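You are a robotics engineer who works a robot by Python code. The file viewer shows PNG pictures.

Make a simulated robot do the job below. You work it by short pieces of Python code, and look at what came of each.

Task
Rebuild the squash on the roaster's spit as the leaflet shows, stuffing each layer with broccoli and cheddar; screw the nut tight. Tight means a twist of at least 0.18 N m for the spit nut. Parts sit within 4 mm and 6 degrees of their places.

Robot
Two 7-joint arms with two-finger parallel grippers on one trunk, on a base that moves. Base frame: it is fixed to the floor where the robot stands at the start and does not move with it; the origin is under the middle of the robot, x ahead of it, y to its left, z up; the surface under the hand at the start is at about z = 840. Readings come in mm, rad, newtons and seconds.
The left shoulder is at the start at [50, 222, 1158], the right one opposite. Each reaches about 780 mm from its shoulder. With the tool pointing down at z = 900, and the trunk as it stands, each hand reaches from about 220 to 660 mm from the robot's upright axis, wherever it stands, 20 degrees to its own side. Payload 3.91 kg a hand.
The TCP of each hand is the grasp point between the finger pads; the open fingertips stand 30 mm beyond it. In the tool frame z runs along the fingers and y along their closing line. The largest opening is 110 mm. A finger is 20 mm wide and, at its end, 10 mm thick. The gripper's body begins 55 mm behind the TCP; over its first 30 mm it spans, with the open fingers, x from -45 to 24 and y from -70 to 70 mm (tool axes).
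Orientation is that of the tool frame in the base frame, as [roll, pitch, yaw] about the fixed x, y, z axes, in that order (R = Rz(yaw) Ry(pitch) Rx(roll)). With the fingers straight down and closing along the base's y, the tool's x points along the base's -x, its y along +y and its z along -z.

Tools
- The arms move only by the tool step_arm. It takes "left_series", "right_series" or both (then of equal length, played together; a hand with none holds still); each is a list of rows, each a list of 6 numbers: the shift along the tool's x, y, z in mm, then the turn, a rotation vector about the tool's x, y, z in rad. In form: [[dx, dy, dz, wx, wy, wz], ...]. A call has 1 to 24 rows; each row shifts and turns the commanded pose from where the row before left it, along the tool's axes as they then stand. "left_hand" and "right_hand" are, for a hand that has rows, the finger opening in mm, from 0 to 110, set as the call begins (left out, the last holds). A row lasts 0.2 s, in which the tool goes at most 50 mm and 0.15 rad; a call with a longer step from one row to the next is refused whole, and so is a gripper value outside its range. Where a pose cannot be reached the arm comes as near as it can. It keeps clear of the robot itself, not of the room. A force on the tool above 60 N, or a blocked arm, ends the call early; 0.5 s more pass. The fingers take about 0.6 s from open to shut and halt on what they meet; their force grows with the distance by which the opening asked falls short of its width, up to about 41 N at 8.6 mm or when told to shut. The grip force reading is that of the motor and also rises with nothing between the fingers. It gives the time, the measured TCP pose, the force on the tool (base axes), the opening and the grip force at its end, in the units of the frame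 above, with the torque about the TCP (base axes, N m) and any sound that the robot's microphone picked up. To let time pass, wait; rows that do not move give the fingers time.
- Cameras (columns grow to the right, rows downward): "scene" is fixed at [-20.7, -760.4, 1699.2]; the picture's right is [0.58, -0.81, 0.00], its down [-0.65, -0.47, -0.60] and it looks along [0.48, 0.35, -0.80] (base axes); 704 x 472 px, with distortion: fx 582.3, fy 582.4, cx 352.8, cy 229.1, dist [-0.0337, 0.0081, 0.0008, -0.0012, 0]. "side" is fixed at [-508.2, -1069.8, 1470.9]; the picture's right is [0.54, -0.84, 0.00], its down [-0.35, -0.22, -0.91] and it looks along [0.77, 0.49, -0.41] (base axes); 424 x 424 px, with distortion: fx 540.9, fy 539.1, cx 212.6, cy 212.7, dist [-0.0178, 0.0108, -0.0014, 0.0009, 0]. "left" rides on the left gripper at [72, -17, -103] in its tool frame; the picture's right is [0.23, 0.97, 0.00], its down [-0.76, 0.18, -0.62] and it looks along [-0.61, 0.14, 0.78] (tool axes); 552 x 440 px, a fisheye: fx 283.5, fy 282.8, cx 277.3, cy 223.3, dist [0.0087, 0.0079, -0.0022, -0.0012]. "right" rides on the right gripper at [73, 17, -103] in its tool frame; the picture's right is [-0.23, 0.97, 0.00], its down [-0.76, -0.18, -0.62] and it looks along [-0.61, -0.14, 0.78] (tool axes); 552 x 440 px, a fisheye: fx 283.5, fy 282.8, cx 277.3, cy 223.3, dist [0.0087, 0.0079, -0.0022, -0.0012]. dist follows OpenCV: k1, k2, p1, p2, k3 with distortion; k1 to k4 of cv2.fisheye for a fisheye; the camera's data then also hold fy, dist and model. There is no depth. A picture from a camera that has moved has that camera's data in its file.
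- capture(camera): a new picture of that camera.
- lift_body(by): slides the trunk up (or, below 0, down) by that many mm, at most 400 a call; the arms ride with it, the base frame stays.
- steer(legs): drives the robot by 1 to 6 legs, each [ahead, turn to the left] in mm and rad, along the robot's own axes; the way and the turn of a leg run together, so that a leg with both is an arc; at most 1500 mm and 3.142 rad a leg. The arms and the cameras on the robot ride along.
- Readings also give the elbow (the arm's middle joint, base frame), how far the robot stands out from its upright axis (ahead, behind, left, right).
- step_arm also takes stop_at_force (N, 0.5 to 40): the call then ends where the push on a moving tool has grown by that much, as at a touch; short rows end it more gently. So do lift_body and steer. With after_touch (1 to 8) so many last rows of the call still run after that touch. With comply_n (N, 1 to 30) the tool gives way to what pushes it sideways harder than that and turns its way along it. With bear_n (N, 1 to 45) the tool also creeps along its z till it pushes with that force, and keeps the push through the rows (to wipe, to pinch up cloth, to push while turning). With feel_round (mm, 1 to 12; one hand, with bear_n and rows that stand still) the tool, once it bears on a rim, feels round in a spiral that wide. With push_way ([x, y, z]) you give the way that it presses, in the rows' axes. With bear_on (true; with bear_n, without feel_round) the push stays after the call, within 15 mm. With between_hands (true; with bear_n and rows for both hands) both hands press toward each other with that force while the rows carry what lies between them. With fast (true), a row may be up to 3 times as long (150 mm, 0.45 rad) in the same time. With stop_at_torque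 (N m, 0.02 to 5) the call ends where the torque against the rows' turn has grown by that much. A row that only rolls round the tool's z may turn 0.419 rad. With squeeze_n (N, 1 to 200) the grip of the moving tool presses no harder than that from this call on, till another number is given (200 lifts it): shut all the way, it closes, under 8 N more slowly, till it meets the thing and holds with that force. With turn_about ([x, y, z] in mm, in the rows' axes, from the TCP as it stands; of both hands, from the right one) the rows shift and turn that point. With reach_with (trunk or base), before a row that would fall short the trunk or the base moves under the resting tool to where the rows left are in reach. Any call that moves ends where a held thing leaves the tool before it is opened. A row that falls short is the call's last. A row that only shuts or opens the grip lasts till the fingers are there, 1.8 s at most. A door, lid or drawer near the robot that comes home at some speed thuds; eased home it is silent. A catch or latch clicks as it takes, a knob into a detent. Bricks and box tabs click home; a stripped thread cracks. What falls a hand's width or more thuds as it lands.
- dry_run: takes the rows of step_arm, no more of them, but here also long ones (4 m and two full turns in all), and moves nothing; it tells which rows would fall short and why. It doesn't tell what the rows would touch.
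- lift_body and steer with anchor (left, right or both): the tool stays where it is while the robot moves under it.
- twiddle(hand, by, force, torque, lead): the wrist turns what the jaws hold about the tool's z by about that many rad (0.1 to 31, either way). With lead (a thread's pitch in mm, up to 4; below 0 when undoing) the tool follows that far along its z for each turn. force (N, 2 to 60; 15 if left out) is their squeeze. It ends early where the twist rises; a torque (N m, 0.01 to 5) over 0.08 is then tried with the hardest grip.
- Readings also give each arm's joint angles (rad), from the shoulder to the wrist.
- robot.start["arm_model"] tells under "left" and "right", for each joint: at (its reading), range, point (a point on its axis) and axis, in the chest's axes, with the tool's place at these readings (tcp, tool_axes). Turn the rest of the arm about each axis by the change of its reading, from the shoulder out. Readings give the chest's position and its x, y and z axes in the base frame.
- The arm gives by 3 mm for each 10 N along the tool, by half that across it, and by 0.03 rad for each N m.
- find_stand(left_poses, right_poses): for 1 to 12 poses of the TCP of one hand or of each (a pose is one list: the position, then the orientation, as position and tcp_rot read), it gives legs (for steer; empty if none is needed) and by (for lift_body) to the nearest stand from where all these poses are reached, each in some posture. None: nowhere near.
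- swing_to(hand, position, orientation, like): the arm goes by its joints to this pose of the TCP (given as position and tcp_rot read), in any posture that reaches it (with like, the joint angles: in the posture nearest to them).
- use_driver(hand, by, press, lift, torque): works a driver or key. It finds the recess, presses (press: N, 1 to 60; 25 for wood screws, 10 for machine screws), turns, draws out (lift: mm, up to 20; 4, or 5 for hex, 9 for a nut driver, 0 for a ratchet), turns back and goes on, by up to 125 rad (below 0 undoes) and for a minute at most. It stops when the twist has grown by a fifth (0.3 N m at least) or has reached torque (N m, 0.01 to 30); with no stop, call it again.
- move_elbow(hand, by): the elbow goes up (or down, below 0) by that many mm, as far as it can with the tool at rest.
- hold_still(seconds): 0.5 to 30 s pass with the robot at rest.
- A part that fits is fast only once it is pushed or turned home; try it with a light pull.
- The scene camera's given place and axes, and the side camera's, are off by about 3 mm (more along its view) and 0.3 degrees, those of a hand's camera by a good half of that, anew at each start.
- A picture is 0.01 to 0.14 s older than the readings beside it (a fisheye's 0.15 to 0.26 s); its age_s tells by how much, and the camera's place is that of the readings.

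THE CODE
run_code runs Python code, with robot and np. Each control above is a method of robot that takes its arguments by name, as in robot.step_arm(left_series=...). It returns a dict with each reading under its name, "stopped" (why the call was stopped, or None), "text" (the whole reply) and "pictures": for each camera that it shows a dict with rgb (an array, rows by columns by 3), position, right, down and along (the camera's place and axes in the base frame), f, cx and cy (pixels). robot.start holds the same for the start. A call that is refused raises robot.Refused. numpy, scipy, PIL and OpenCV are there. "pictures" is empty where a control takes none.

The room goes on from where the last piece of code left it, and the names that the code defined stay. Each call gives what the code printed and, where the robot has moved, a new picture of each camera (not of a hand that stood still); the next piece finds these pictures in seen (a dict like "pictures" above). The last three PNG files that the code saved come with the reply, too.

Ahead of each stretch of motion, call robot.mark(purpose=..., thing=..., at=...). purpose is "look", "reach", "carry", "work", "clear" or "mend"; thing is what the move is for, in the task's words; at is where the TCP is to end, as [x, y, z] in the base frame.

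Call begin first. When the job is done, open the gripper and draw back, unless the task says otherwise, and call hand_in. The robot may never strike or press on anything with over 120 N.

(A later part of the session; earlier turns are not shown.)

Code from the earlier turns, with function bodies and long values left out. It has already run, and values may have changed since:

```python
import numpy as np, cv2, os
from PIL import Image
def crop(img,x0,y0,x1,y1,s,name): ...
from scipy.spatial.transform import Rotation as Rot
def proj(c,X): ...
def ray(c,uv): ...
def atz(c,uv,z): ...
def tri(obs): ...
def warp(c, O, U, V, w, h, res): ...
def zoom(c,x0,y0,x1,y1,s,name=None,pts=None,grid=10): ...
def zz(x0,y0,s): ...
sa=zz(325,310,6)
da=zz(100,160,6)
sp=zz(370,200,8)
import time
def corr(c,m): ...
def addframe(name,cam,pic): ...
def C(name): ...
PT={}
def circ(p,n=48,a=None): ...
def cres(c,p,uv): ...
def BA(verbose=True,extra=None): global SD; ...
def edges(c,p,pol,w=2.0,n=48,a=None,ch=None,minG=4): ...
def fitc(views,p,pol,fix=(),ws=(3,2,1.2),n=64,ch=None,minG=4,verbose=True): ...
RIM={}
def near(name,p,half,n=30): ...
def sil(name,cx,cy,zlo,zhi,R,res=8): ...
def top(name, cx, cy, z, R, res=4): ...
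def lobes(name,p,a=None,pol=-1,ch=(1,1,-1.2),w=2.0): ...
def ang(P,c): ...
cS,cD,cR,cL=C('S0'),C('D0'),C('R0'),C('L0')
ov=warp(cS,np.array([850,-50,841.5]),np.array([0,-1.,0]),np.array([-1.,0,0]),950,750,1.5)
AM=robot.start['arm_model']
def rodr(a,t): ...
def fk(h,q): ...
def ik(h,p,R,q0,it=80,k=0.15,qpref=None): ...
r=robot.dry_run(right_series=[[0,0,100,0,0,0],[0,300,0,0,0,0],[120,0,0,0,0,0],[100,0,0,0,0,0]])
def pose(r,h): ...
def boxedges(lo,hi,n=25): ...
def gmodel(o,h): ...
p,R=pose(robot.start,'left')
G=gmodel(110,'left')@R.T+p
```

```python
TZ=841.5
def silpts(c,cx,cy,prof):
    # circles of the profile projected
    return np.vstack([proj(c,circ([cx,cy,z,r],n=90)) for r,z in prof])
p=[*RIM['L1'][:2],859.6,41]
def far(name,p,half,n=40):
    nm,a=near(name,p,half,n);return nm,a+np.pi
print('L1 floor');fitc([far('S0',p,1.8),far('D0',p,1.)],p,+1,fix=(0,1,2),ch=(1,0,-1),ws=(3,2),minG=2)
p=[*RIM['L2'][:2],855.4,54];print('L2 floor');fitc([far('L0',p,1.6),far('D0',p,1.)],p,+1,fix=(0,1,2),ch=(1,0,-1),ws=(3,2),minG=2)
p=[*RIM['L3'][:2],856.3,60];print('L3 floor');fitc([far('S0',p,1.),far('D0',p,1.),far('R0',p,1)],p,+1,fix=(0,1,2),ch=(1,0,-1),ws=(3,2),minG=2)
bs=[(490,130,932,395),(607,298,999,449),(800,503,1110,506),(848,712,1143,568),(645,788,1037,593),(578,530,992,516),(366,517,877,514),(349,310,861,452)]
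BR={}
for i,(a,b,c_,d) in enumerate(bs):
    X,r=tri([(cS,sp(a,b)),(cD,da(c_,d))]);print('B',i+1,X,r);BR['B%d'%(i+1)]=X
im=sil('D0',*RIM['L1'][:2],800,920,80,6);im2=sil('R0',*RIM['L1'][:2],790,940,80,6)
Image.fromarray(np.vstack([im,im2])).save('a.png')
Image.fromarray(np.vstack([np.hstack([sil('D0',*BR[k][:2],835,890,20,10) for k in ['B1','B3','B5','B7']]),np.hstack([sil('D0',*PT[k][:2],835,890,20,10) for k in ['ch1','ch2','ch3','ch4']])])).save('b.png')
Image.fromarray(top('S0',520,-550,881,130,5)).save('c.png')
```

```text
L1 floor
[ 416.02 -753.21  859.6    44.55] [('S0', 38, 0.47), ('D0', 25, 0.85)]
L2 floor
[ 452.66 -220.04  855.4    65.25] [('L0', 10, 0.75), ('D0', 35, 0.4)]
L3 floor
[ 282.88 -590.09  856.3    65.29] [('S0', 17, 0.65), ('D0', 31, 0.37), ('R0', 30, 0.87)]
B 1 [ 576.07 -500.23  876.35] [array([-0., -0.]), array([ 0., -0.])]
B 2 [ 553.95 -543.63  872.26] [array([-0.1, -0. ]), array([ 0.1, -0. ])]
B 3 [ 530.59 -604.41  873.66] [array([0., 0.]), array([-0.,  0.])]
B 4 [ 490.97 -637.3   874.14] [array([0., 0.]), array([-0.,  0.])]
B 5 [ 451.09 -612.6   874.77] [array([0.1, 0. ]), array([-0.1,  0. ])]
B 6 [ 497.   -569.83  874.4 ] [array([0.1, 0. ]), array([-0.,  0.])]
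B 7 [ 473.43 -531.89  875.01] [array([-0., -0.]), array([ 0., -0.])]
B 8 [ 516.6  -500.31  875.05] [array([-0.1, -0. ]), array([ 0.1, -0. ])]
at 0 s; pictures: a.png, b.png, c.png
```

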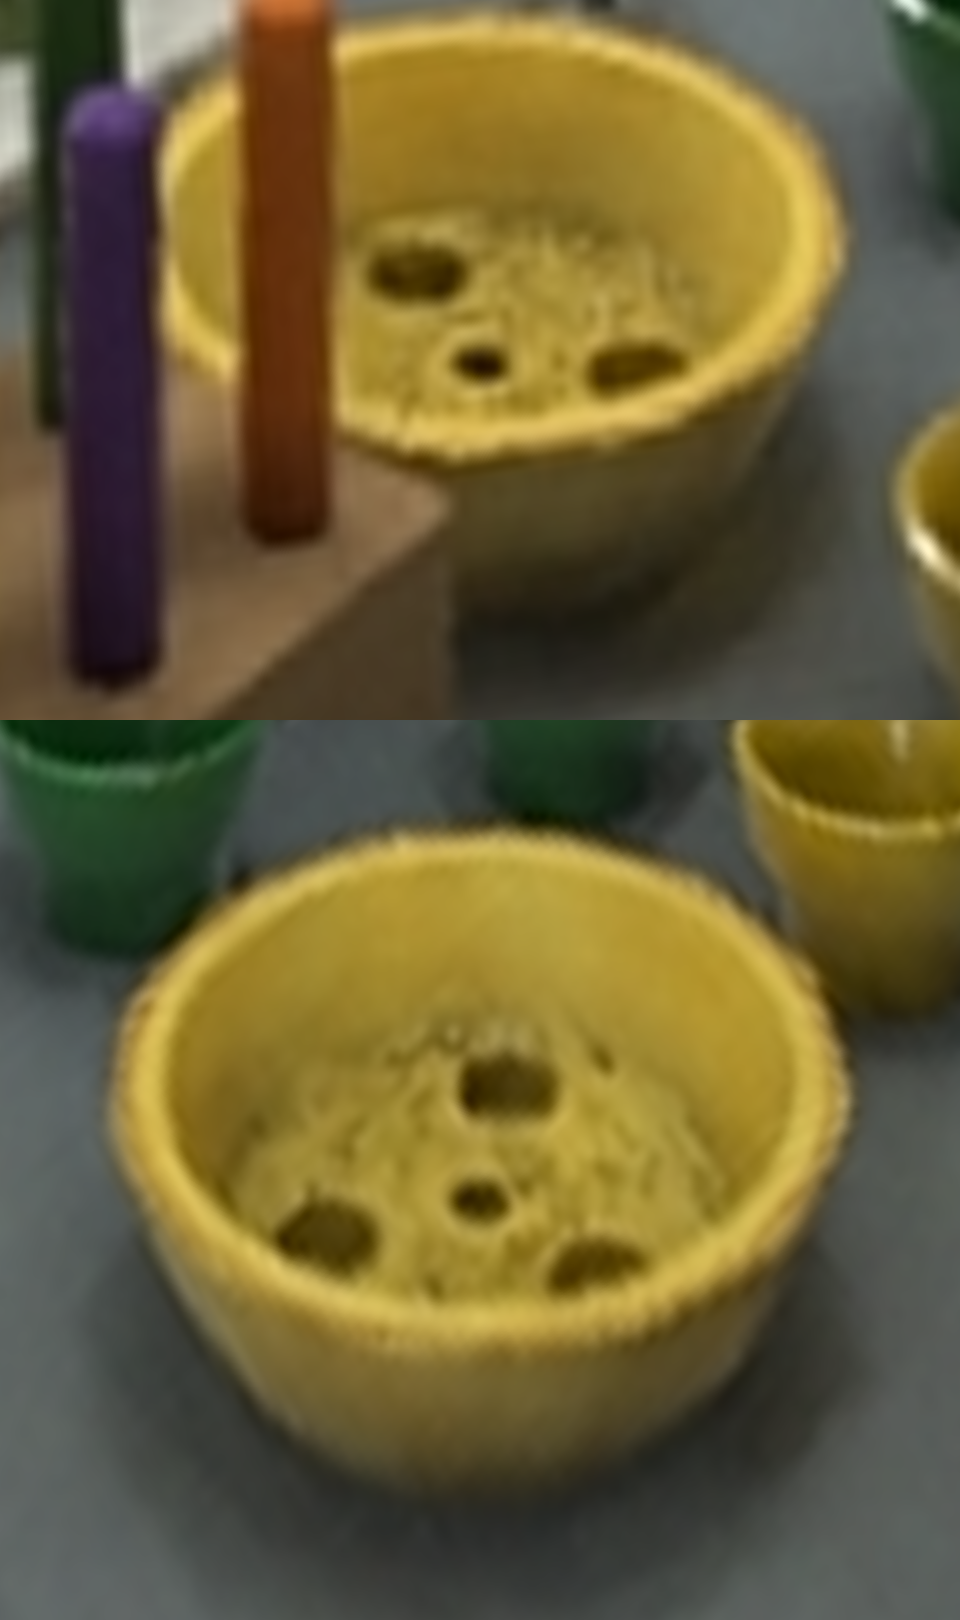

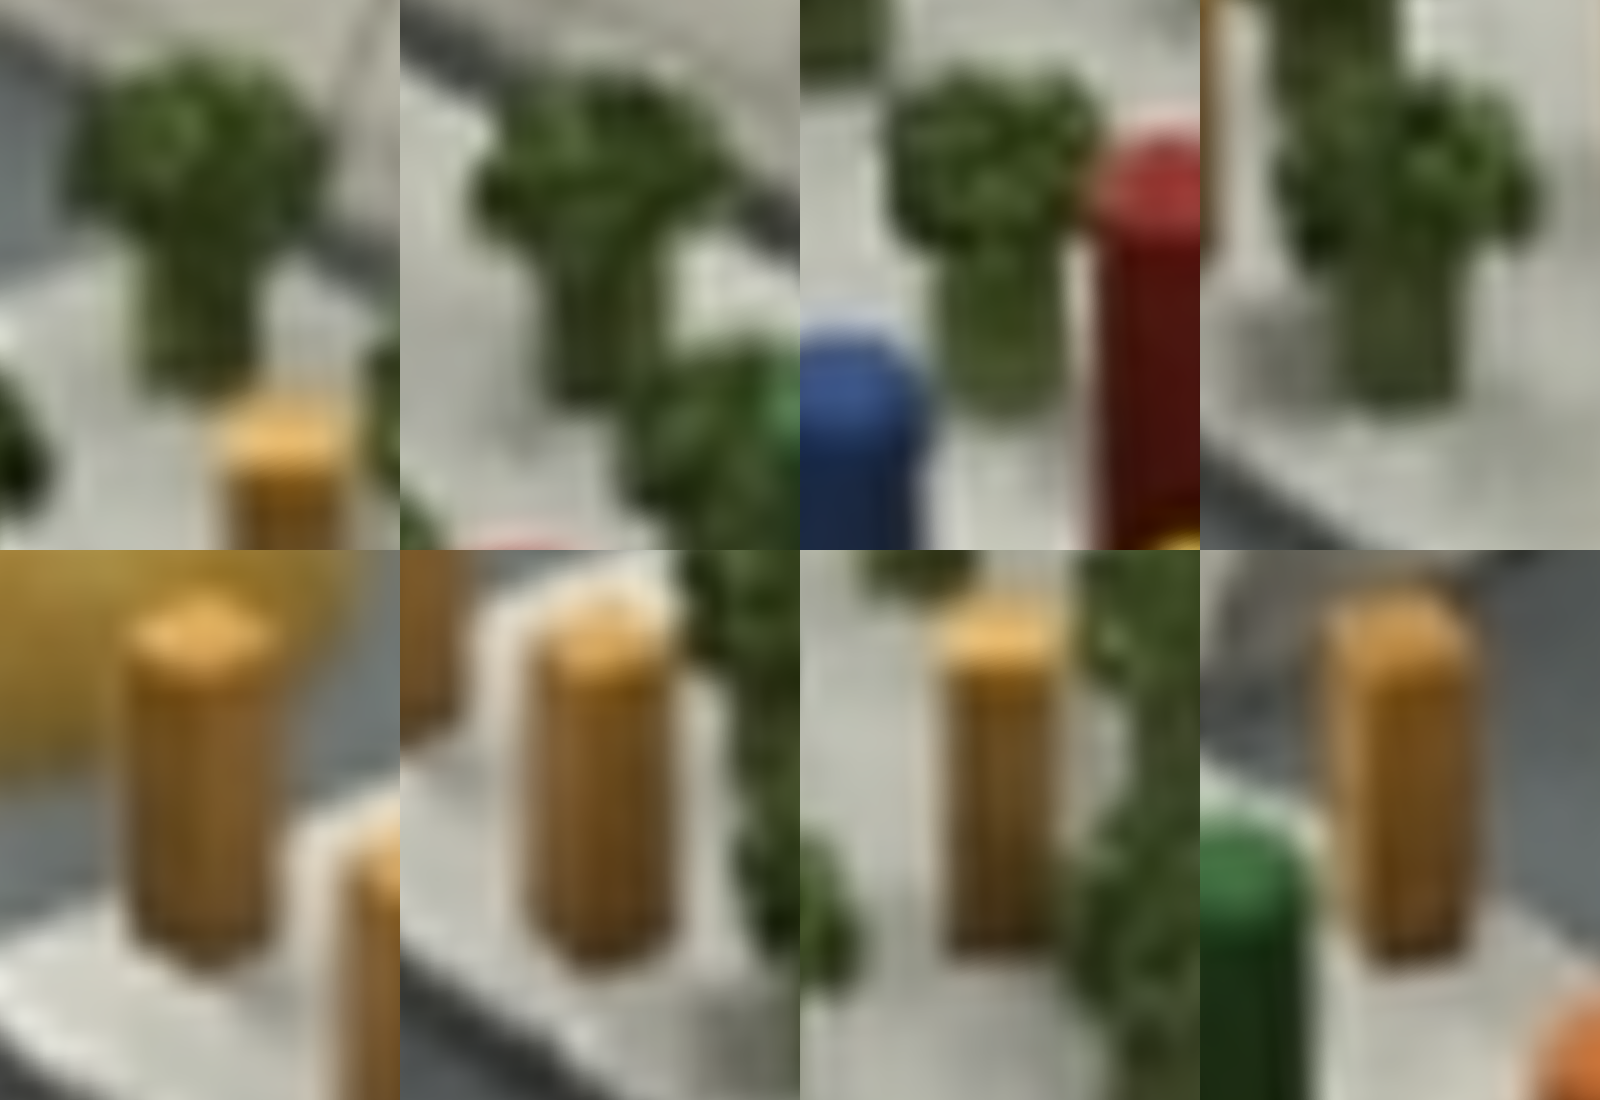

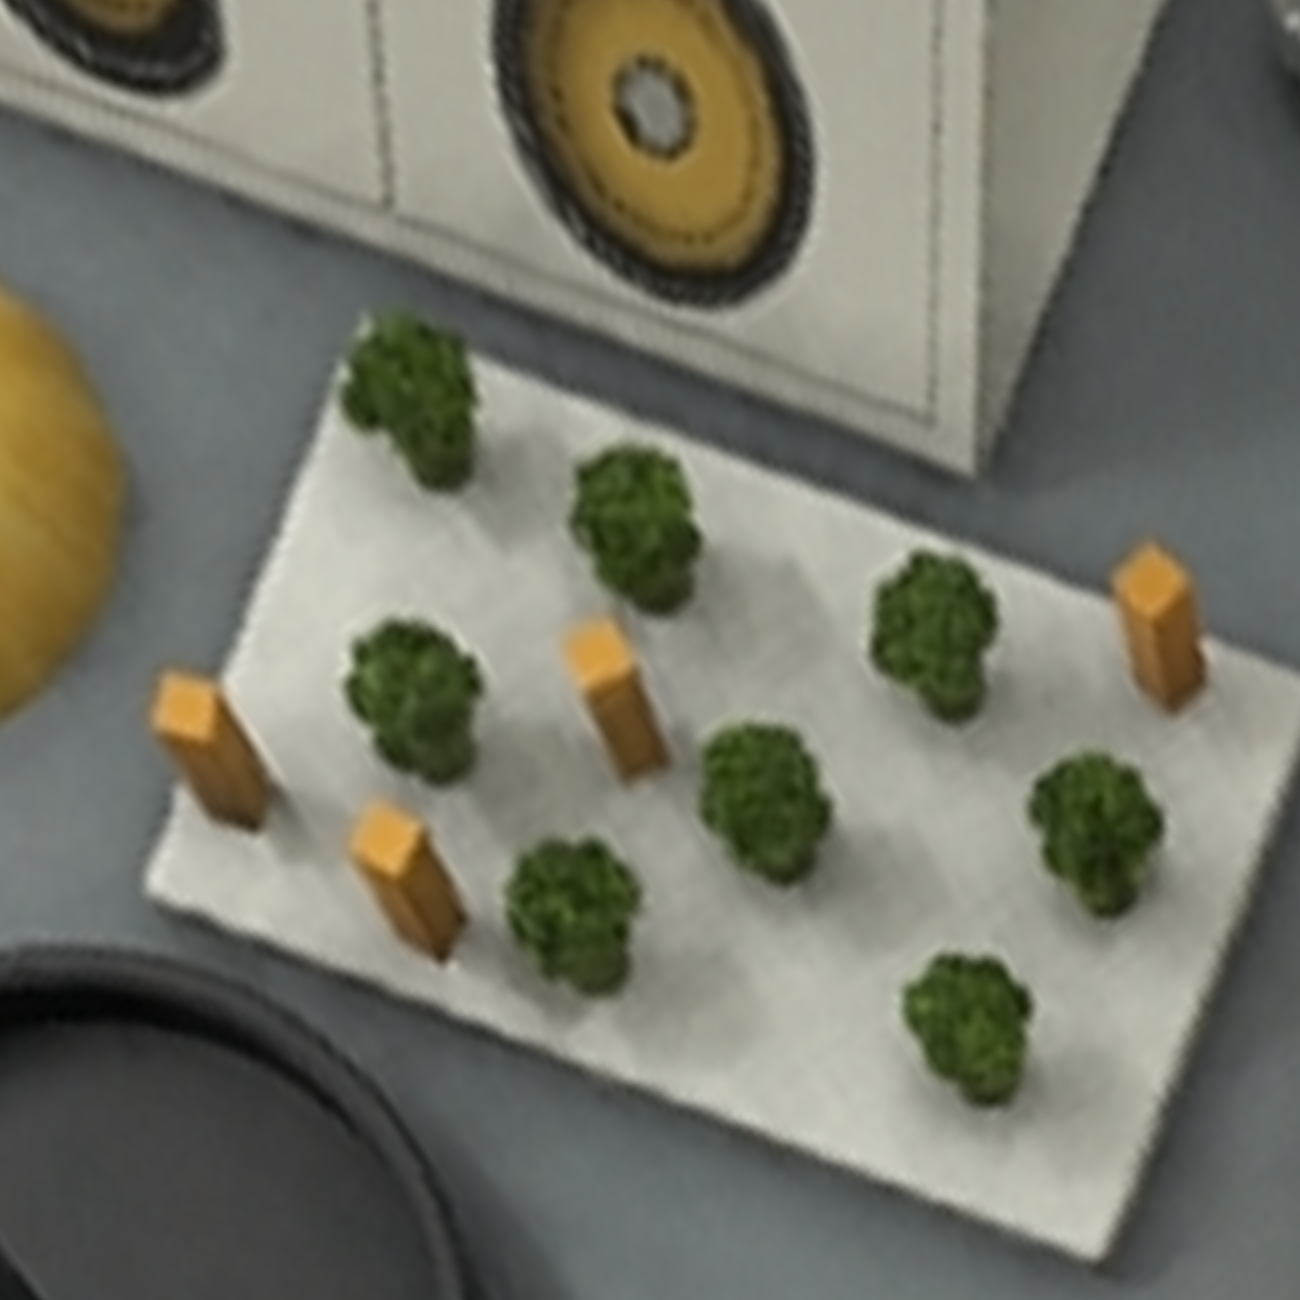

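```python
H0=np.radians(-20.8);NH=np.array([np.cos(H0),np.sin(H0),0]);UH=np.array([-np.sin(H0),np.cos(H0),0]);ZH=np.array([0,0,1.])
d2r=np.pi/180
def dirv(a): return np.array([np.cos(a*d2r),np.sin(a*d2r),0])
def Rx(a): return rodr([1,0,0],a*d2r)
def Ry(a): return rodr([0,1,0],a*d2r)
def Rz(a): return rodr([0,0,1],a*d2r)
def tool(az,lean=0,roll=0):
    """az: camera side (base deg); lean>0: body leans to the camera side; roll>0: body leans to +y tool"""
    x=dirv(az);z=-ZH;R=np.c_[x,np.cross(z,x),z]
    return R@Rx(roll)@Ry(-lean)
def polysdf(P,poly):
    poly=np.array(poly,float);a=poly;b=np.roll(poly,-1,0);e=b-a
    w=P[:,None,:]-a;t=np.clip((w*e).sum(2)/(e*e).sum(1),0,1);d=np.linalg.norm(w-t[...,None]*e,axis=2).min(1)
    c=((a[:,1]>P[:,1:2])!=(b[:,1]>P[:,1:2]))&(P[:,0:1]<a[:,0]+e[:,0]*(P[:,1:2]-a[:,1])/np.where(e[:,1]==0,1e-9,e[:,1]))
    return np.where(c.sum(1)%2==1,-d,d)
def cylp(r,h): return [(-1,0),(r,0),(r,h),(-1,h)]
PROF={'L1':[(-1,0),(37,0),(49.5,18),(55.5,30),(60.8,42.2),(52.2,42.2),(47,30),(41,18),(-1,18)],
'L2':[(-1,0),(60.8,0),(65.3,14),(67.8,27),(69.2,39.3),(60.5,39.3),(59.2,27),(56.5,14),(-1,14)],
'L3':[(-1,0),(69.2,0),(69,14),(67.9,27),(66,39.3),(57.3,39.3),(59.2,27),(60.3,14.5),(-1,14.5)],
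'L4':[(-1,0),(66,0),(62.8,14),(58.8,27),(54,39.3),(45.2,39.3),(50,27),(54,14.3),(-1,14.3)],
'cap':[(-1,0),(53.6,0),(49,8),(43,16),(34.5,25),(21.4,33.4),(-1,33.4)],
'B':[(-1,0),(6.5,0),(6.5,15),(12.5,20),(12.5,27),(7,31.5),(-1,31.5)],'C':cylp(7.8,31),
'roaster':[(-1,0),(87,0),(87,24),(78.5,24),(78.5,7.2),(-1,7.2)],'spit':cylp(3.7,221),
'washer':[(-1,0),(18,0),(18,2.5),(8,2.5),(8,8),(-1,8)],'nut':[(-1,0),(9,0),(9,12),(16,12),(16,25),(-1,25)],
'peg':cylp(8,157),'cup':cylp(34,42),'block':cylp(70,75),'knives':cylp(60,150)}
SP=np.array([387.2,-425.3,TZ])
ENV={'spit':('spit',SP.copy()),'roaster':('roaster',SP.copy()),'cap':('cap',np.array([577.5,-375.3,TZ])),'washer':('washer',np.array([542.5,-733.8,TZ])),'nut':('nut',np.array([667.4,-687.1,TZ]))}
for k in RIM: ENV[k]=(k,np.array([*RIM[k][:2],TZ]))
for k in BR: ENV[k]=('B',np.array([*BR[k][:2],850.]))
for i in range(1,5): ENV['C%d'%i]=('C',np.array([*PT['ch%d'%i][:2],850.]))
for i,p in enumerate([(293,-732),(257,-720),(221,-708),(280,-770),(243,-757),(207,-745)]): ENV['peg%d'%i]=('peg',np.array([*p,TZ]))
ENV['block']=('block',np.array([250,-739,TZ]))
for i,p in enumerate([(531,-822),(380,-865),(462,-898),(436,-975)]): ENV['cup%d'%i]=('cup',np.array([*p,TZ]))
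ENV['knives']=('knives',np.array([555,-938,TZ]))
lb=np.array([578.5,-611.3,848.]);LN=lb@NH;LU=lb@UH
def sdf(P,skip=(),rad=0):
    out={}
    for k,(t,c) in ENV.items():
        if k in skip: continue
        Q=np.c_[np.hypot(P[:,0]-c[0],P[:,1]-c[1]),P[:,2]-c[2]];pr=np.array(PROF[t])
        lbnd=np.maximum(Q[:,0]-pr[:,0].max(),Q[:,1]-pr[:,1].max())-rad
        m=lbnd<60
        if m.any(): out[k]=(polysdf(Q[m],pr)-(rad[m] if np.ndim(rad) else rad)).min()
    n=P@NH;u=P@UH
    if 'table' not in skip: out['table']=(polysdf(np.c_[n,P[:,2]],[(403,780),(403,TZ),(945,TZ),(945,2000),(1100,2000),(1100,780)])-rad).min()
    d=polysdf(np.c_[n,P[:,2]],[(LN-3,TZ),(LN+150,1112),(LN+190,1112),(LN+190,TZ)]);du=np.maximum(LU-u,u-LU-416)
    out['leaflet']=(np.where((d>0)&(du>0),np.hypot(d,du),np.maximum(d,du))-rad).min()
    return out
def boxsurf(lo,hi,st):
    g=[np.linspace(lo[i],hi[i],max(2,int(np.ceil((hi[i]-lo[i])/st))+1)) for i in range(3)]
    P=np.stack(np.meshgrid(*g,indexing='ij'),-1).reshape(-1,3)
    return P[((P==np.array(lo))|(P==np.array(hi))).any(1)]
_body={h:np.vstack([boxsurf([-25,-60,-100],[25,60,-55],5),boxsurf([-45,-40,-110],[-25,40,-55],5),boxsurf([64,s*19-16,-130],[96,s*19+16,-96],8),boxsurf([35,s*10-12,-130],[64,s*10+12,-112],8),
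   np.array([[40*np.cos(a),40*np.sin(a),z] for a in np.linspace(0,6.28,36,endpoint=False) for z in np.arange(-190,-99,10)])]) for h,s in(('right',1),('left',-1))}
def fingers(o):
    f=np.vstack([boxsurf([-10,o/2,8],[10,o/2+10,30],3.4),boxsurf([-10,o/2,-55],[10,o/2+15,8],5)])
    return np.vstack([f,f*[1,-1,1]])
def clear(h,p,R,o,skip=(),pts=None,n=3):
    a=sdf(fingers(o)@R.T+p,skip);b=sdf(_body[h]@R.T+p,[s for s in skip if s=='table'])
    out=[(v,'f:'+k) for k,v in a.items()]+[(v,'b:'+k) for k,v in b.items()]
    if pts is not None:
        t=np.linspace(0,1,16)[:,None]
        A=np.vstack([pts[5]*(1-t)+pts[3]*t,pts[3]*(1-t)+pts[1]*t]);rad=np.r_[np.linspace(50,62,15),72,72,np.full(15,60.)]
        out+=[(v,'a:'+k) for k,v in sdf(A,(),rad).items()]
    return [(round(float(v),1),k) for v,k in sorted(out)[:n]]
LAY={'L1':dict(h=42.2,rm=56.4,tilt=23,psi=0,a0=42.3,fl=18.1),'L2':dict(h=39.3,rm=64.7,tilt=6.5,psi=25,a0=46.9,fl=14),
     'L3':dict(h=39.3,rm=61.5,tilt=-8.3,psi=25,a0=94.0,fl=14.5),'L4':dict(h=39.3,rm=49.5,tilt=-22,psi=25,a0=-2,fl=14.3)}
def wallgrasp(k,c,al,side,depth=17,psi=None):
    """c: base centre of the layer; al: azimuth of grip; side=+1: camera at al+90"""
    L=LAY[k];psi=L['psi'] if psi is None else psi
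    R=tool(al+90*side,-psi,L['tilt']*side)
    Rw=tool(al+90*side,0,L['tilt']*side)
    rim=c+dirv(al)*L['rm']+ZH*L['h']
    g=rim+Rw[:,2]*depth/2           # middle of the contact patch
    return g-R[:,2]*(30-depth/2),R
def piecegrasp(c,az,lean,hz=24,g=23): 
    R=tool(az,lean);return c+ZH*hz-R[:,2]*g,R
ZL={'L1':848.7};ZL['L2']=ZL['L1']+42.2;ZL['L3']=ZL['L2']+39.3;ZL['L4']=ZL['L3']+39.3;ZL['cap']=ZL['L4']+39.3
def onspit(k): return np.array([SP[0],SP[1],ZL[k]])
import copy
E0=copy.deepcopy(ENV)
for k in ['L1','L2','L3','L4']:
    ENV[k]=(k,onspit(k))
    for side in (1,-1):
        p,R=wallgrasp(k,onspit(k),-111,side);print(k,side,p,clear('right',p,R,26,n=4))
    for lean in (0,10,15,20,25):
        c=onspit(k)+dirv(-111)*26.5+ZH*(LAY[k]['fl']-8)
        p,R=piecegrasp(c,-111,lean);print('   piece',lean,clear('right',p,R,29,n=2),clear('right',p,R,16,n=2))
ENV=copy.deepcopy(E0)
```

```text
L1 1 [ 365.17 -482.7   902.87] [(6.7, 'f:roaster'), (7.8, 'f:L1'), (24.0, 'b:spit'), (24.8, 'f:table')]
L1 -1 [ 365.17 -482.7   902.87] [(6.7, 'f:roaster'), (7.8, 'f:L1'), (24.0, 'b:spit'), (24.8, 'f:table')]
   piece 0 [(-2.2, 'b:spit'), (1.4, 'f:L1')] [(-2.2, 'b:spit'), (4.3, 'f:L1')]
   piece 10 [(-2.0, 'b:spit'), (1.7, 'f:L1')] [(-2.0, 'b:spit'), (4.7, 'f:L1')]
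   piece 15 [(-0.5, 'b:spit'), (2.0, 'f:L1')] [(-0.5, 'b:spit'), (5.0, 'f:L1')]
   piece 20 [(2.3, 'f:L1'), (7.2, 'b:spit')] [(5.4, 'f:L1'), (7.2, 'b:spit')]
   piece 25 [(1.6, 'f:L1'), (15.0, 'b:spit')] [(4.5, 'f:L1'), (12.8, 'f:spit')]
L2 1 [ 355.09 -483.61  941.12] [(6.5, 'f:L2'), (12.6, 'b:spit'), (20.6, 'f:L1'), (33.9, 'f:spit')]
L2 -1 [ 372.05 -490.12  941.12] [(6.5, 'f:L2'), (12.6, 'b:spit'), (20.6, 'f:L1'), (33.9, 'f:spit')]
   piece 0 [(-2.2, 'b:spit'), (9.0, 'f:L2')] [(-2.2, 'b:spit'), (9.0, 'f:L2')]
   piece 10 [(-2.0, 'b:spit'), (7.4, 'f:L2')] [(-2.0, 'b:spit'), (7.4, 'f:L2')]
   piece 15 [(-0.5, 'b:spit'), (6.7, 'f:L2')] [(-0.5, 'b:spit'), (6.7, 'f:L2')]
   piece 20 [(6.0, 'f:L2'), (7.2, 'b:spit')] [(6.0, 'f:L2'), (7.2, 'b:spit')]
   piece 25 [(5.4, 'f:L2'), (15.0, 'b:spit')] [(5.4, 'f:L2'), (12.8, 'f:spit')]
L3 1 [ 357.25 -477.98  980.37] [(1.3, 'f:L3'), (6.1, 'b:spit'), (19.2, 'f:L2'), (26.5, 'f:spit')]
L3 -1 [ 374.21 -484.49  980.37] [(1.3, 'f:L3'), (6.1, 'b:spit'), (19.2, 'f:L2'), (26.5, 'f:spit')]
   piece 0 [(-2.2, 'b:spit'), (9.0, 'f:L3')] [(-2.2, 'b:spit'), (9.0, 'f:L3')]
   piece 10 [(-2.0, 'b:spit'), (7.4, 'f:L3')] [(-2.0, 'b:spit'), (7.4, 'f:L3')]
   piece 15 [(-0.5, 'b:spit'), (6.7, 'f:L3')] [(-0.5, 'b:spit'), (6.7, 'f:L3')]
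   piece 20 [(6.0, 'f:L3'), (7.2, 'b:spit')] [(6.0, 'f:L3'), (7.2, 'b:spit')]
   piece 25 [(5.4, 'f:L3'), (15.0, 'b:spit')] [(5.4, 'f:L3'), (12.8, 'f:spit')]
L4 1 [ 362.45 -464.41 1018.99] [(-2.6, 'f:L4'), (6.8, 'b:spit'), (10.2, 'f:spit'), (19.5, 'f:L3')]
L4 -1 [ 379.42 -470.93 1018.99] [(-2.6, 'f:L4'), (6.8, 'b:spit'), (10.2, 'f:spit'), (19.5, 'f:L3')]
   piece 0 [(1.3, 'f:L4'), (15.3, 'b:spit')] [(4.5, 'f:L4'), (14.6, 'f:spit')]
   piece 10 [(0.9, 'f:L4'), (17.5, 'f:spit')] [(2.9, 'f:L4'), (13.7, 'f:spit')]
   piece 15 [(-0.1, 'f:L4'), (17.2, 'f:spit')] [(2.0, 'f:L4'), (13.3, 'f:spit')]
   piece 20 [(-1.1, 'f:L4'), (17.0, 'f:spit')] [(1.7, 'f:L4'), (13.0, 'f:spit')]
   piece 25 [(-1.1, 'f:L4'), (16.8, 'f:spit')] [(0.4, 'f:L4'), (12.8, 'f:spit')]
at 0 s; pictures: none, as the robot has not moved
```

```python
def stand(n,u,hd,dz): return (NH*n+UH*u+ZH*(1157.8+dz),Rz(-20.8+hd))
def tochest(st,p,R): return st[1].T@(p-st[0]),st[1].T@R
Q0={h:np.array(robot.start[h+'_joint angles']) for h in AM}
def bestik(h,st,p,R):
    pc,Rc=tochest(st,p,R);best=None;rg=AM[h]['_rg']
    base=np.array([0.6,1.0,0.2,1.6,-1.0,1.3,0]) if h=='right' else np.array([0.6,1.0,-0.2,1.6,1.0,-1.3,0])
    pp,RR,_,ax=fk(h,base);v=Rot.from_matrix(Rc@RR.T).as_rotvec();base[6]=np.clip(v@ax[6],-2.8,2.8)
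    q,e,er,pts=ik(h,pc,Rc,base,it=70)
    mg=np.minimum(q-rg[:,0],rg[:,1]-q)
    return q,e+er*300,mg.min(),mg.argmin()+1,pts@st[1].T+st[0]
T=lambda a:a-20.8
def show(name,h,st,p,R):
    q,e,mg,j,pts=bestik(h,st,p,R)
    return '%s %s'%(name,('m%.2f/j%d'%(mg,j)) if e<1.5 else 'FAIL%.0f/j%d'%(e,j))
up=lambda k:np.array([SP[0],SP[1],1075.])
t0=time.time()
for st_ in [(130,-260,0,0),(130,-260,0,80),(170,-260,0,0),(170,-260,0,80)]:
    st=stand(*st_);print(st_)
    for k,h,rot,als in [('L1','right',-33,[-60,-90,-120]),('L2','left',-38,[30,60,90,120,150]),('L3','right',35,[-30,-60,-90,-120,-150]),('L3','right',-85,[-60,-90,-120,-150]),('L4','left',11,[60,90,120,150])]:
        for al in als:
            for side in (1,-1):
                o=[show('pick',h,st,*wallgrasp(k,E0[k][1],T(al-rot),side)),show('up',h,st,*wallgrasp(k,up(k),T(al),side)),show('down',h,st,*wallgrasp(k,onspit(k),T(al),side))]
                if not any('FAIL' in s for s in o): print('  ',k,rot,al,side,o)
print(time.time()-t0)
```

```text
(130, -260, 0, 0)
   L1 -33 -90 1 ['pick m0.10/j4', 'up m0.58/j6', 'down m0.53/j4']
   L1 -33 -120 1 ['pick m0.52/j6', 'up m0.39/j4', 'down m0.29/j4']
   L2 -38 60 1 ['pick m0.35/j6', 'up m0.03/j6', 'down m0.27/j6']
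   L2 -38 90 1 ['pick m0.47/j6', 'up m0.17/j6', 'down m0.39/j6']
   L2 -38 120 1 ['pick m0.35/j4', 'up m0.36/j6', 'down m0.54/j6']
   L2 -38 120 -1 ['pick m0.06/j4', 'up m0.38/j4', 'down m0.27/j4']
   L2 -38 150 1 ['pick m0.13/j4', 'up m0.51/j4', 'down m0.40/j4']
   L2 -38 150 -1 ['pick m0.26/j4', 'up m0.32/j6', 'down m0.44/j6']
   L3 35 -30 1 ['pick m0.11/j4', 'up m0.60/j4', 'down m0.48/j4']
   L3 35 -60 1 ['pick m0.02/j4', 'up m0.47/j4', 'down m0.35/j4']
   L3 35 -90 1 ['pick m0.01/j1', 'up m0.45/j6', 'down m0.34/j4']
   L3 35 -90 -1 ['pick m0.40/j6', 'up m0.13/j6', 'down m0.31/j6']
   L3 35 -120 -1 ['pick m0.39/j4', 'up m0.30/j6', 'down m0.46/j6']
   L3 35 -150 -1 ['pick m0.21/j4', 'up m0.48/j6', 'down m0.60/j4']
   L3 -85 -60 1 ['pick m0.63/j4', 'up m0.47/j4', 'down m0.35/j4']
   L3 -85 -90 1 ['pick m0.47/j4', 'up m0.45/j6', 'down m0.34/j4']
   L3 -85 -120 1 ['pick m0.29/j4', 'up m0.39/j6', 'down m0.45/j4']
   L3 -85 -150 1 ['pick m0.11/j4', 'up m0.36/j6', 'down m0.31/j7']
   L3 -85 -150 -1 ['pick m0.32/j6', 'up m0.48/j6', 'down m0.60/j4']
   L4 11 60 1 ['pick m0.21/j6', 'up m0.01/j6', 'down m0.12/j6']
   L4 11 120 1 ['pick m0.04/j6', 'up m0.06/j6', 'down m0.22/j6']
   L4 11 120 -1 ['pick m0.39/j6', 'up m0.21/j6', 'down m0.31/j6']
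   L4 11 150 1 ['pick m0.09/j6', 'up m0.30/j6', 'down m0.44/j6']
   L4 11 150 -1 ['pick m0.28/j6', 'up m0.08/j6', 'down m0.21/j6']
(130, -260, 0, 80)
   L1 -33 -120 1 ['pick m0.60/j6', 'up m0.28/j4', 'down m0.42/j4']
   L2 -38 30 1 ['pick m0.36/j6', 'up m0.09/j6', 'down m0.25/j6']
   L2 -38 60 1 ['pick m0.43/j6', 'up m0.15/j6', 'down m0.33/j6']
   L2 -38 90 1 ['pick m0.56/j6', 'up m0.28/j6', 'down m0.45/j6']
   L2 -38 90 -1 ['pick m0.17/j4', 'up m0.25/j4', 'down m0.33/j4']
   L2 -38 120 1 ['pick m0.49/j4', 'up m0.46/j6', 'down m0.57/j6']
   L2 -38 120 -1 ['pick m0.16/j6', 'up m0.28/j4', 'down m0.23/j6']
   L2 -38 150 1 ['pick m0.28/j4', 'up m0.41/j4', 'down m0.49/j4']
   L2 -38 150 -1 ['pick m0.29/j6', 'up m0.41/j6', 'down m0.38/j6']
   L3 35 -30 1 ['pick m0.26/j5', 'up m0.50/j4', 'down m0.53/j4']
   L3 35 -60 1 ['pick m0.11/j5', 'up m0.37/j4', 'down m0.40/j4']
   L3 35 -90 1 ['pick m0.20/j4', 'up m0.36/j4', 'down m0.39/j4']
   L3 35 -90 -1 ['pick m0.49/j6', 'up m0.24/j6', 'down m0.38/j6']
   L3 35 -120 -1 ['pick m0.53/j4', 'up m0.40/j6', 'down m0.51/j6']
   L3 35 -150 -1 ['pick m0.35/j4', 'up m0.56/j6', 'down m0.64/j4']
   L3 -85 -60 1 ['pick m0.76/j4', 'up m0.37/j4', 'down m0.40/j4']
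   L3 -85 -90 1 ['pick m0.60/j4', 'up m0.36/j4', 'down m0.39/j4']
   L3 -85 -90 -1 ['pick m0.08/j7', 'up m0.24/j6', 'down m0.38/j6']
   L3 -85 -120 1 ['pick m0.43/j4', 'up m0.47/j4', 'down m0.41/j6']
   L3 -85 -150 1 ['pick m0.26/j5', 'up m0.38/j2', 'down m0.20/j7']
   L3 -85 -150 -1 ['pick m0.42/j6', 'up m0.56/j6', 'down m0.64/j4']
   L4 11 60 1 ['pick m0.32/j6', 'up m0.10/j6', 'down m0.18/j6']
   L4 11 120 -1 ['pick m0.47/j6', 'up m0.29/j6', 'down m0.33/j6']
   L4 11 150 -1 ['pick m0.30/j6', 'up m0.18/j6', 'down m0.26/j6']
(170, -260, 0, 0)
   L1 -33 -60 1 ['pick m0.23/j6', 'up m0.50/j6', 'down m0.66/j4']
   L1 -33 -60 -1 ['pick m0.23/j6', 'up m0.41/j6', 'down m0.51/j7']
   L1 -33 -90 1 ['pick m0.38/j6', 'up m0.47/j4', 'down m0.37/j4']
   L1 -33 -120 1 ['pick m0.54/j6', 'up m0.26/j4', 'down m0.16/j4']
   L2 -38 30 1 ['pick m0.30/j6', 'up m0.03/j6', 'down m0.25/j6']
   L2 -38 60 1 ['pick m0.35/j6', 'up m0.09/j6', 'down m0.32/j6']
   L2 -38 90 1 ['pick m0.45/j4', 'up m0.22/j6', 'down m0.44/j6']
   L2 -38 120 1 ['pick m0.21/j4', 'up m0.41/j6', 'down m0.50/j4']
   L2 -38 150 -1 ['pick m0.13/j4', 'up m0.32/j6', 'down m0.36/j4']
   L3 35 -90 -1 ['pick m0.40/j6', 'up m0.18/j6', 'down m0.37/j6']
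   L3 35 -120 -1 ['pick m0.25/j4', 'up m0.35/j6', 'down m0.50/j6']
   L3 35 -150 -1 ['pick m0.07/j4', 'up m0.52/j6', 'down m0.44/j4']
   L3 -85 -60 1 ['pick m0.47/j4', 'up m0.34/j4', 'down m0.21/j4']
   L3 -85 -90 1 ['pick m0.32/j4', 'up m0.34/j4', 'down m0.22/j4']
   L3 -85 -150 -1 ['pick m0.32/j6', 'up m0.52/j6', 'down m0.44/j4']
   L4 11 60 1 ['pick m0.24/j6', 'up m0.03/j6', 'down m0.17/j6']
   L4 11 90 1 ['pick m0.19/j6', 'up m0.02/j6', 'down m0.17/j6']
   L4 11 120 1 ['pick m0.14/j6', 'up m0.13/j6', 'down m0.28/j6']
   L4 11 120 -1 ['pick m0.34/j6', 'up m0.21/j6', 'down m0.33/j6']
   L4 11 150 1 ['pick m0.18/j6', 'up m0.39/j6', 'down m0.52/j6']
   L4 11 150 -1 ['pick m0.27/j6', 'up m0.11/j6', 'down m0.24/j6']
(170, -260, 0, 80)
   L1 -33 -90 1 ['pick m0.45/j6', 'up m0.36/j4', 'down m0.49/j4']
   L1 -33 -120 1 ['pick m0.64/j6', 'up m0.14/j4', 'down m0.29/j4']
   L2 -38 30 1 ['pick m0.38/j6', 'up m0.15/j6', 'down m0.30/j6']
   L2 -38 60 1 ['pick m0.45/j6', 'up m0.21/j6', 'down m0.37/j6']
   L2 -38 90 1 ['pick m0.58/j4', 'up m0.33/j6', 'down m0.48/j6']
   L2 -38 90 -1 ['pick m0.06/j4', 'up m0.12/j4', 'down m0.21/j4']
   L2 -38 120 1 ['pick m0.36/j4', 'up m0.50/j6', 'down m0.58/j4']
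   L2 -38 120 -1 ['pick m0.08/j6', 'up m0.17/j4', 'down m0.19/j6']
   L2 -38 150 1 ['pick m0.17/j4', 'up m0.26/j4', 'down m0.35/j4']
   L2 -38 150 -1 ['pick m0.27/j6', 'up m0.37/j4', 'down m0.38/j6']
   L3 35 -30 1 ['pick m0.15/j4', 'up m0.35/j4', 'down m0.38/j4']
   L3 35 -90 1 ['pick m0.09/j4', 'up m0.24/j4', 'down m0.27/j4']
   L3 35 -90 -1 ['pick m0.50/j6', 'up m0.30/j6', 'down m0.42/j6']
   L3 35 -120 -1 ['pick m0.39/j4', 'up m0.45/j6', 'down m0.55/j6']
   L3 35 -150 -1 ['pick m0.23/j4', 'up m0.46/j4', 'down m0.49/j4']
   L3 -85 -60 1 ['pick m0.60/j4', 'up m0.24/j4', 'down m0.26/j4']
   L3 -85 -90 1 ['pick m0.46/j4', 'up m0.24/j4', 'down m0.27/j4']
   L3 -85 -90 -1 ['pick m0.01/j7', 'up m0.30/j6', 'down m0.42/j6']
   L3 -85 -150 -1 ['pick m0.42/j6', 'up m0.46/j4', 'down m0.49/j4']
   L4 11 60 1 ['pick m0.26/j6', 'up m0.14/j6', 'down m0.22/j6']
   L4 11 90 1 ['pick m0.22/j6', 'up m0.14/j6', 'down m0.25/j6']
   L4 11 120 1 ['pick m0.19/j6', 'up m0.25/j6', 'down m0.35/j6']
   L4 11 120 -1 ['pick m0.41/j6', 'up m0.31/j6', 'down m0.35/j2']
   L4 11 150 1 ['pick m0.23/j6', 'up m0.50/j6', 'down m0.55/j6']
   L4 11 150 -1 ['pick m0.28/j6', 'up m0.21/j6', 'down m0.29/j6']
30.31425166130066
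at 0 s; pictures: none, as the robot has not moved
```

```python
def rel(p0,R0_,p1,R1): return list(R0_.T@(p1-p0))+list(Rot.from_matrix(R0_.T@R1).as_rotvec())
def drytest(h,st,poses):
    p0,R0_=pose(robot.start,h);rows=[]
    for p,R in poses:
        pc,Rc=tochest(st,p,R);pc=pc+[0,0,1157.8];rows.append([float(v) for v in rel(p0,R0_,pc,Rc)]);p0,R0_=pc,Rc
    return robot.dry_run(**{h+'_series':rows})['text'][:260]
st=stand(170,-260,0,60)
CY={'C1':-8,'C2':-21.4,'C3':18,'C4':-41.5}
for k in ['L1','L2','L3','L4']:
    ENV[k]=(k,onspit(k))
    for h,pk,az in [('right',-90,-90),('left',150,150),('right',30,-5),('left',30,60)]:
        for dz in (0,45):
            c=onspit(k)+dirv(T(pk))*26.5+ZH*(LAY[k]['fl']-8+dz)
            p,R=piecegrasp(c,T(az),22 if k!='L4' else 8);q,e,mg,j,pts=bestik(h,st,p,R)
            print(k,h,pk,az,dz,round(e,1),round(mg,2),j,clear(h,p,R,28 if az==pk else 16,pts=pts))
            if k=='L1' and dz==0: print('     ',drytest(h,st,[(p+[0,0,150],R),(p,R)]))
ENV=copy.deepcopy(E0);ENV['L1']=('L1',onspit('L1'));ENV['L2']=('L2',onspit('L2'))
for k in ['B1','B2','B7','B8','B3','B4','B5','B6','C1','C2','C3','C4']:
    for h in (['left'] if k in('B1','B2','B7','B8') else ['right'] if k[0]=='B' else ['left','right']):
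        azs=[a for a in (range(-180,180,20) if k[0]=='B' else [CY[k]+20.8+90*i for i in range(-2,2)]) if (a>-10 if h=='left' else a<10)]
        o=[]
        for az in azs:
            p,R=piecegrasp(ENV[k][1],T(az),22);q,e,mg,j,pts=bestik(h,st,p,R)
            if e<1.5:
                cl=clear(h,p,R,36 if k[0]=='B' else 24,skip=(k,),pts=pts,n=1)[0]
                if cl[0]>0:o.append((round(az),round(float(mg),2),*cl))
        print(k,h,o)
ENV=copy.deepcopy(E0)
```

```text
L1 right -90 -90 0 0.0 0.27 7 [(-11.0, 'a:peg2'), (-4.9, 'a:peg5'), (2.6, 'f:L1')]
      right hand would fall short: row 1, 2 (row 1: joint 1, 7 at its end (1 is at the shoulder); short by 70.0 mm and 0.349 rad; another posture of the arm reaches the last pose; with reach_with the robot looks for a place from which the rows are in reach)
L1 right -90 -90 45 0.0 0.16 7 [(-17.9, 'a:peg5'), (-7.5, 'a:peg2'), (10.3, 'b:spit')]
L1 left 150 150 0 0.0 0.29 4 [(2.6, 'f:L1'), (10.3, 'b:spit'), (16.5, 'f:spit')]
      every row is in reach
L1 left 150 150 45 0.0 0.22 4 [(10.3, 'b:spit'), (16.5, 'f:spit'), (28.9, 'f:L1')]
L1 right 30 -5 0 0.0 0.54 6 [(0.2, 'f:L1'), (5.5, 'b:spit'), (6.1, 'f:spit')]
      right hand would fall short: row 1, 2 (row 1: joint 1, 7 at its end (1 is at the shoulder); short by 274.0 mm and 2.199 rad; another posture of the arm reaches the last pose; with reach_with the robot looks for a place from which the rows are in reach)
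L1 right 30 -5 45 0.0 0.53 6 [(5.5, 'b:spit'), (6.1, 'f:spit'), (28.0, 'f:L1')]
L1 left 30 60 0 0.0 0.63 6 [(0.8, 'f:L1'), (6.9, 'b:spit'), (7.4, 'f:spit')]
      every row is in reach
L1 left 30 60 45 0.0 0.61 6 [(6.9, 'b:spit'), (7.4, 'f:spit'), (28.2, 'f:L1')]
L2 right -90 -90 0 0.0 0.18 7 [(-18.1, 'a:peg5'), (-8.5, 'a:peg2'), (5.8, 'f:L2')]
L2 right -90 -90 45 0.0 0.06 7 [(5.9, 'a:peg5'), (10.3, 'b:spit'), (16.1, 'a:peg2')]
L2 left 150 150 0 0.0 0.23 4 [(5.8, 'f:L2'), (10.3, 'b:spit'), (16.5, 'f:spit')]
L2 left 150 150 45 0.0 0.18 4 [(10.3, 'b:spit'), (16.5, 'f:spit'), (32.1, 'f:L2')]
L2 right 30 -5 0 0.0 0.53 6 [(5.5, 'b:spit'), (5.8, 'f:L2'), (6.1, 'f:spit')]
L2 right 30 -5 45 0.0 0.51 6 [(5.5, 'b:spit'), (6.1, 'f:spit'), (30.5, 'f:L2')]
L2 left 30 60 0 0.0 0.61 6 [(5.8, 'f:L2'), (6.9, 'b:spit'), (7.4, 'f:spit')]
L2 left 30 60 45 0.0 0.6 6 [(6.9, 'b:spit'), (7.4, 'f:spit'), (30.9, 'f:L2')]
L3 right -90 -90 0 0.0 0.08 7 [(0.6, 'a:peg5'), (5.8, 'f:L3'), (10.3, 'b:spit')]
L3 right -90 -90 45 6.3 0.01 7 [(16.5, 'f:spit'), (30.7, 'f:L3'), (34.0, 'b:spit')]
L3 left 150 150 0 0.0 0.19 4 [(5.8, 'f:L3'), (10.3, 'b:spit'), (16.5, 'f:spit')]
L3 left 150 150 45 0.0 0.16 4 [(16.5, 'f:spit'), (30.7, 'f:L3'), (34.0, 'b:spit')]
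L3 right 30 -5 0 0.0 0.51 6 [(4.6, 'f:L3'), (5.5, 'b:spit'), (6.1, 'f:spit')]
L3 right 30 -5 45 0.0 0.49 6 [(6.1, 'f:spit'), (29.3, 'f:L3'), (32.1, 'b:spit')]
L3 left 30 60 0 0.0 0.6 6 [(5.1, 'f:L3'), (6.9, 'b:spit'), (7.4, 'f:spit')]
L3 left 30 60 45 0.0 0.58 6 [(7.4, 'f:spit'), (29.6, 'f:L3'), (32.6, 'b:spit')]
L4 right -90 -90 0 38.8 0.01 7 [(1.2, 'f:L4'), (17.3, 'f:spit'), (19.1, 'b:spit')]
L4 right -90 -90 45 13.9 0.01 7 [(17.3, 'f:spit'), (27.8, 'f:L4'), (68.4, 'b:spit')]
L4 left 150 150 0 0.0 0.36 4 [(1.2, 'f:L4'), (17.3, 'f:spit'), (19.1, 'b:spit')]
L4 left 150 150 45 0.0 0.37 4 [(17.3, 'f:spit'), (27.8, 'f:L4'), (68.4, 'b:spit')]
L4 right 30 -5 0 0.0 0.57 6 [(-0.7, 'f:L4'), (7.1, 'f:spit'), (18.5, 'b:spit')]
L4 right 30 -5 45 0.0 0.54 6 [(7.1, 'f:spit'), (27.7, 'f:L4'), (66.2, 'b:spit')]
L4 left 30 60 0 0.0 0.55 6 [(-0.3, 'f:L4'), (8.5, 'f:spit'), (18.7, 'b:spit')]
L4 left 30 60 45 0.0 0.53 6 [(8.5, 'f:spit'), (27.7, 'f:L4'), (66.7, 'b:spit')]
B1 left [(60, 0.35, 12.7, 'b:leaflet'), (80, 0.5, 17.1, 'f:B8'), (100, 0.58, 17.9, 'f:B8'), (120, 0.61, 14.9, 'f:B2'), (140, 0.61, 7.2, 'f:B2'), (160, 0.57, 6.8, 'f:B2')]
B2 left [(60, 0.1, 5.0, 'f:C3'), (140, 0.49, 0.2, 'f:C3'), (160, 0.45, 6.8, 'f:B1')]
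B7 left [(60, 0.47, 3.8, 'f:B6'), (80, 0.54, 2.0, 'f:B6'), (100, 0.58, 6.8, 'b:L2'), (120, 0.58, 6.8, 'b:L2')]
B8 left [(20, 0.23, 3.2, 'f:C3'), (40, 0.41, 1.8, 'f:C3'), (60, 0.53, 3.2, 'f:C1')]
B3 right [(-100, 0.66, 6.1, 'f:B6'), (-80, 0.7, 7.0, 'f:B6'), (-60, 0.59, 7.8, 'f:B4'), (-40, 0.46, 9.3, 'f:B4')]
B4 right [(-100, 0.68, 6.4, 'f:B5'), (-80, 0.69, 4.0, 'f:B5'), (-60, 0.59, 3.2, 'f:C4'), (-40, 0.49, 9.5, 'f:C4'), (-20, 0.41, 9.6, 'f:B3'), (0, 0.35, 7.6, 'f:B3')]
B5 right [(-100, 0.55, 6.4, 'f:B4'), (-80, 0.71, 4.1, 'f:B4'), (-60, 0.63, 7.3, 'f:B4'), (-40, 0.55, 15.4, 'f:B4'), (-20, 0.48, 19.3, 'f:B6'), (0, 0.42, 15.8, 'f:B6')]
B6 right [(-140, 0.02, 3.1, 'f:B7'), (-100, 0.5, 2.0, 'f:B7'), (-80, 0.73, 6.6, 'f:B3'), (-60, 0.64, 7.0, 'f:C3'), (-20, 0.45, 1.4, 'f:C3'), (0, 0.38, 0.4, 'f:C3')]
C1 left [(13, 0.39, 6.9, 'f:B8'), (103, 0.68, 8.6, 'b:L2')]
C1 right [(-77, 0.71, 15.8, 'f:roaster')]
C2 left [(-1, 0.24, 1.2, 'f:B7')]
C2 right [(-1, 0.43, 1.2, 'f:B7')]
C3 left [(39, 0.08, 3.3, 'f:B8')]
C3 right [(-141, 0.01, 3.3, 'f:B8')]
C4 left []
C4 right [(-201, 0.73, 8.9, 'f:B3'), (-111, 0.56, 6.0, 'f:B4')]
at 0 s; pictures: scene, side
```

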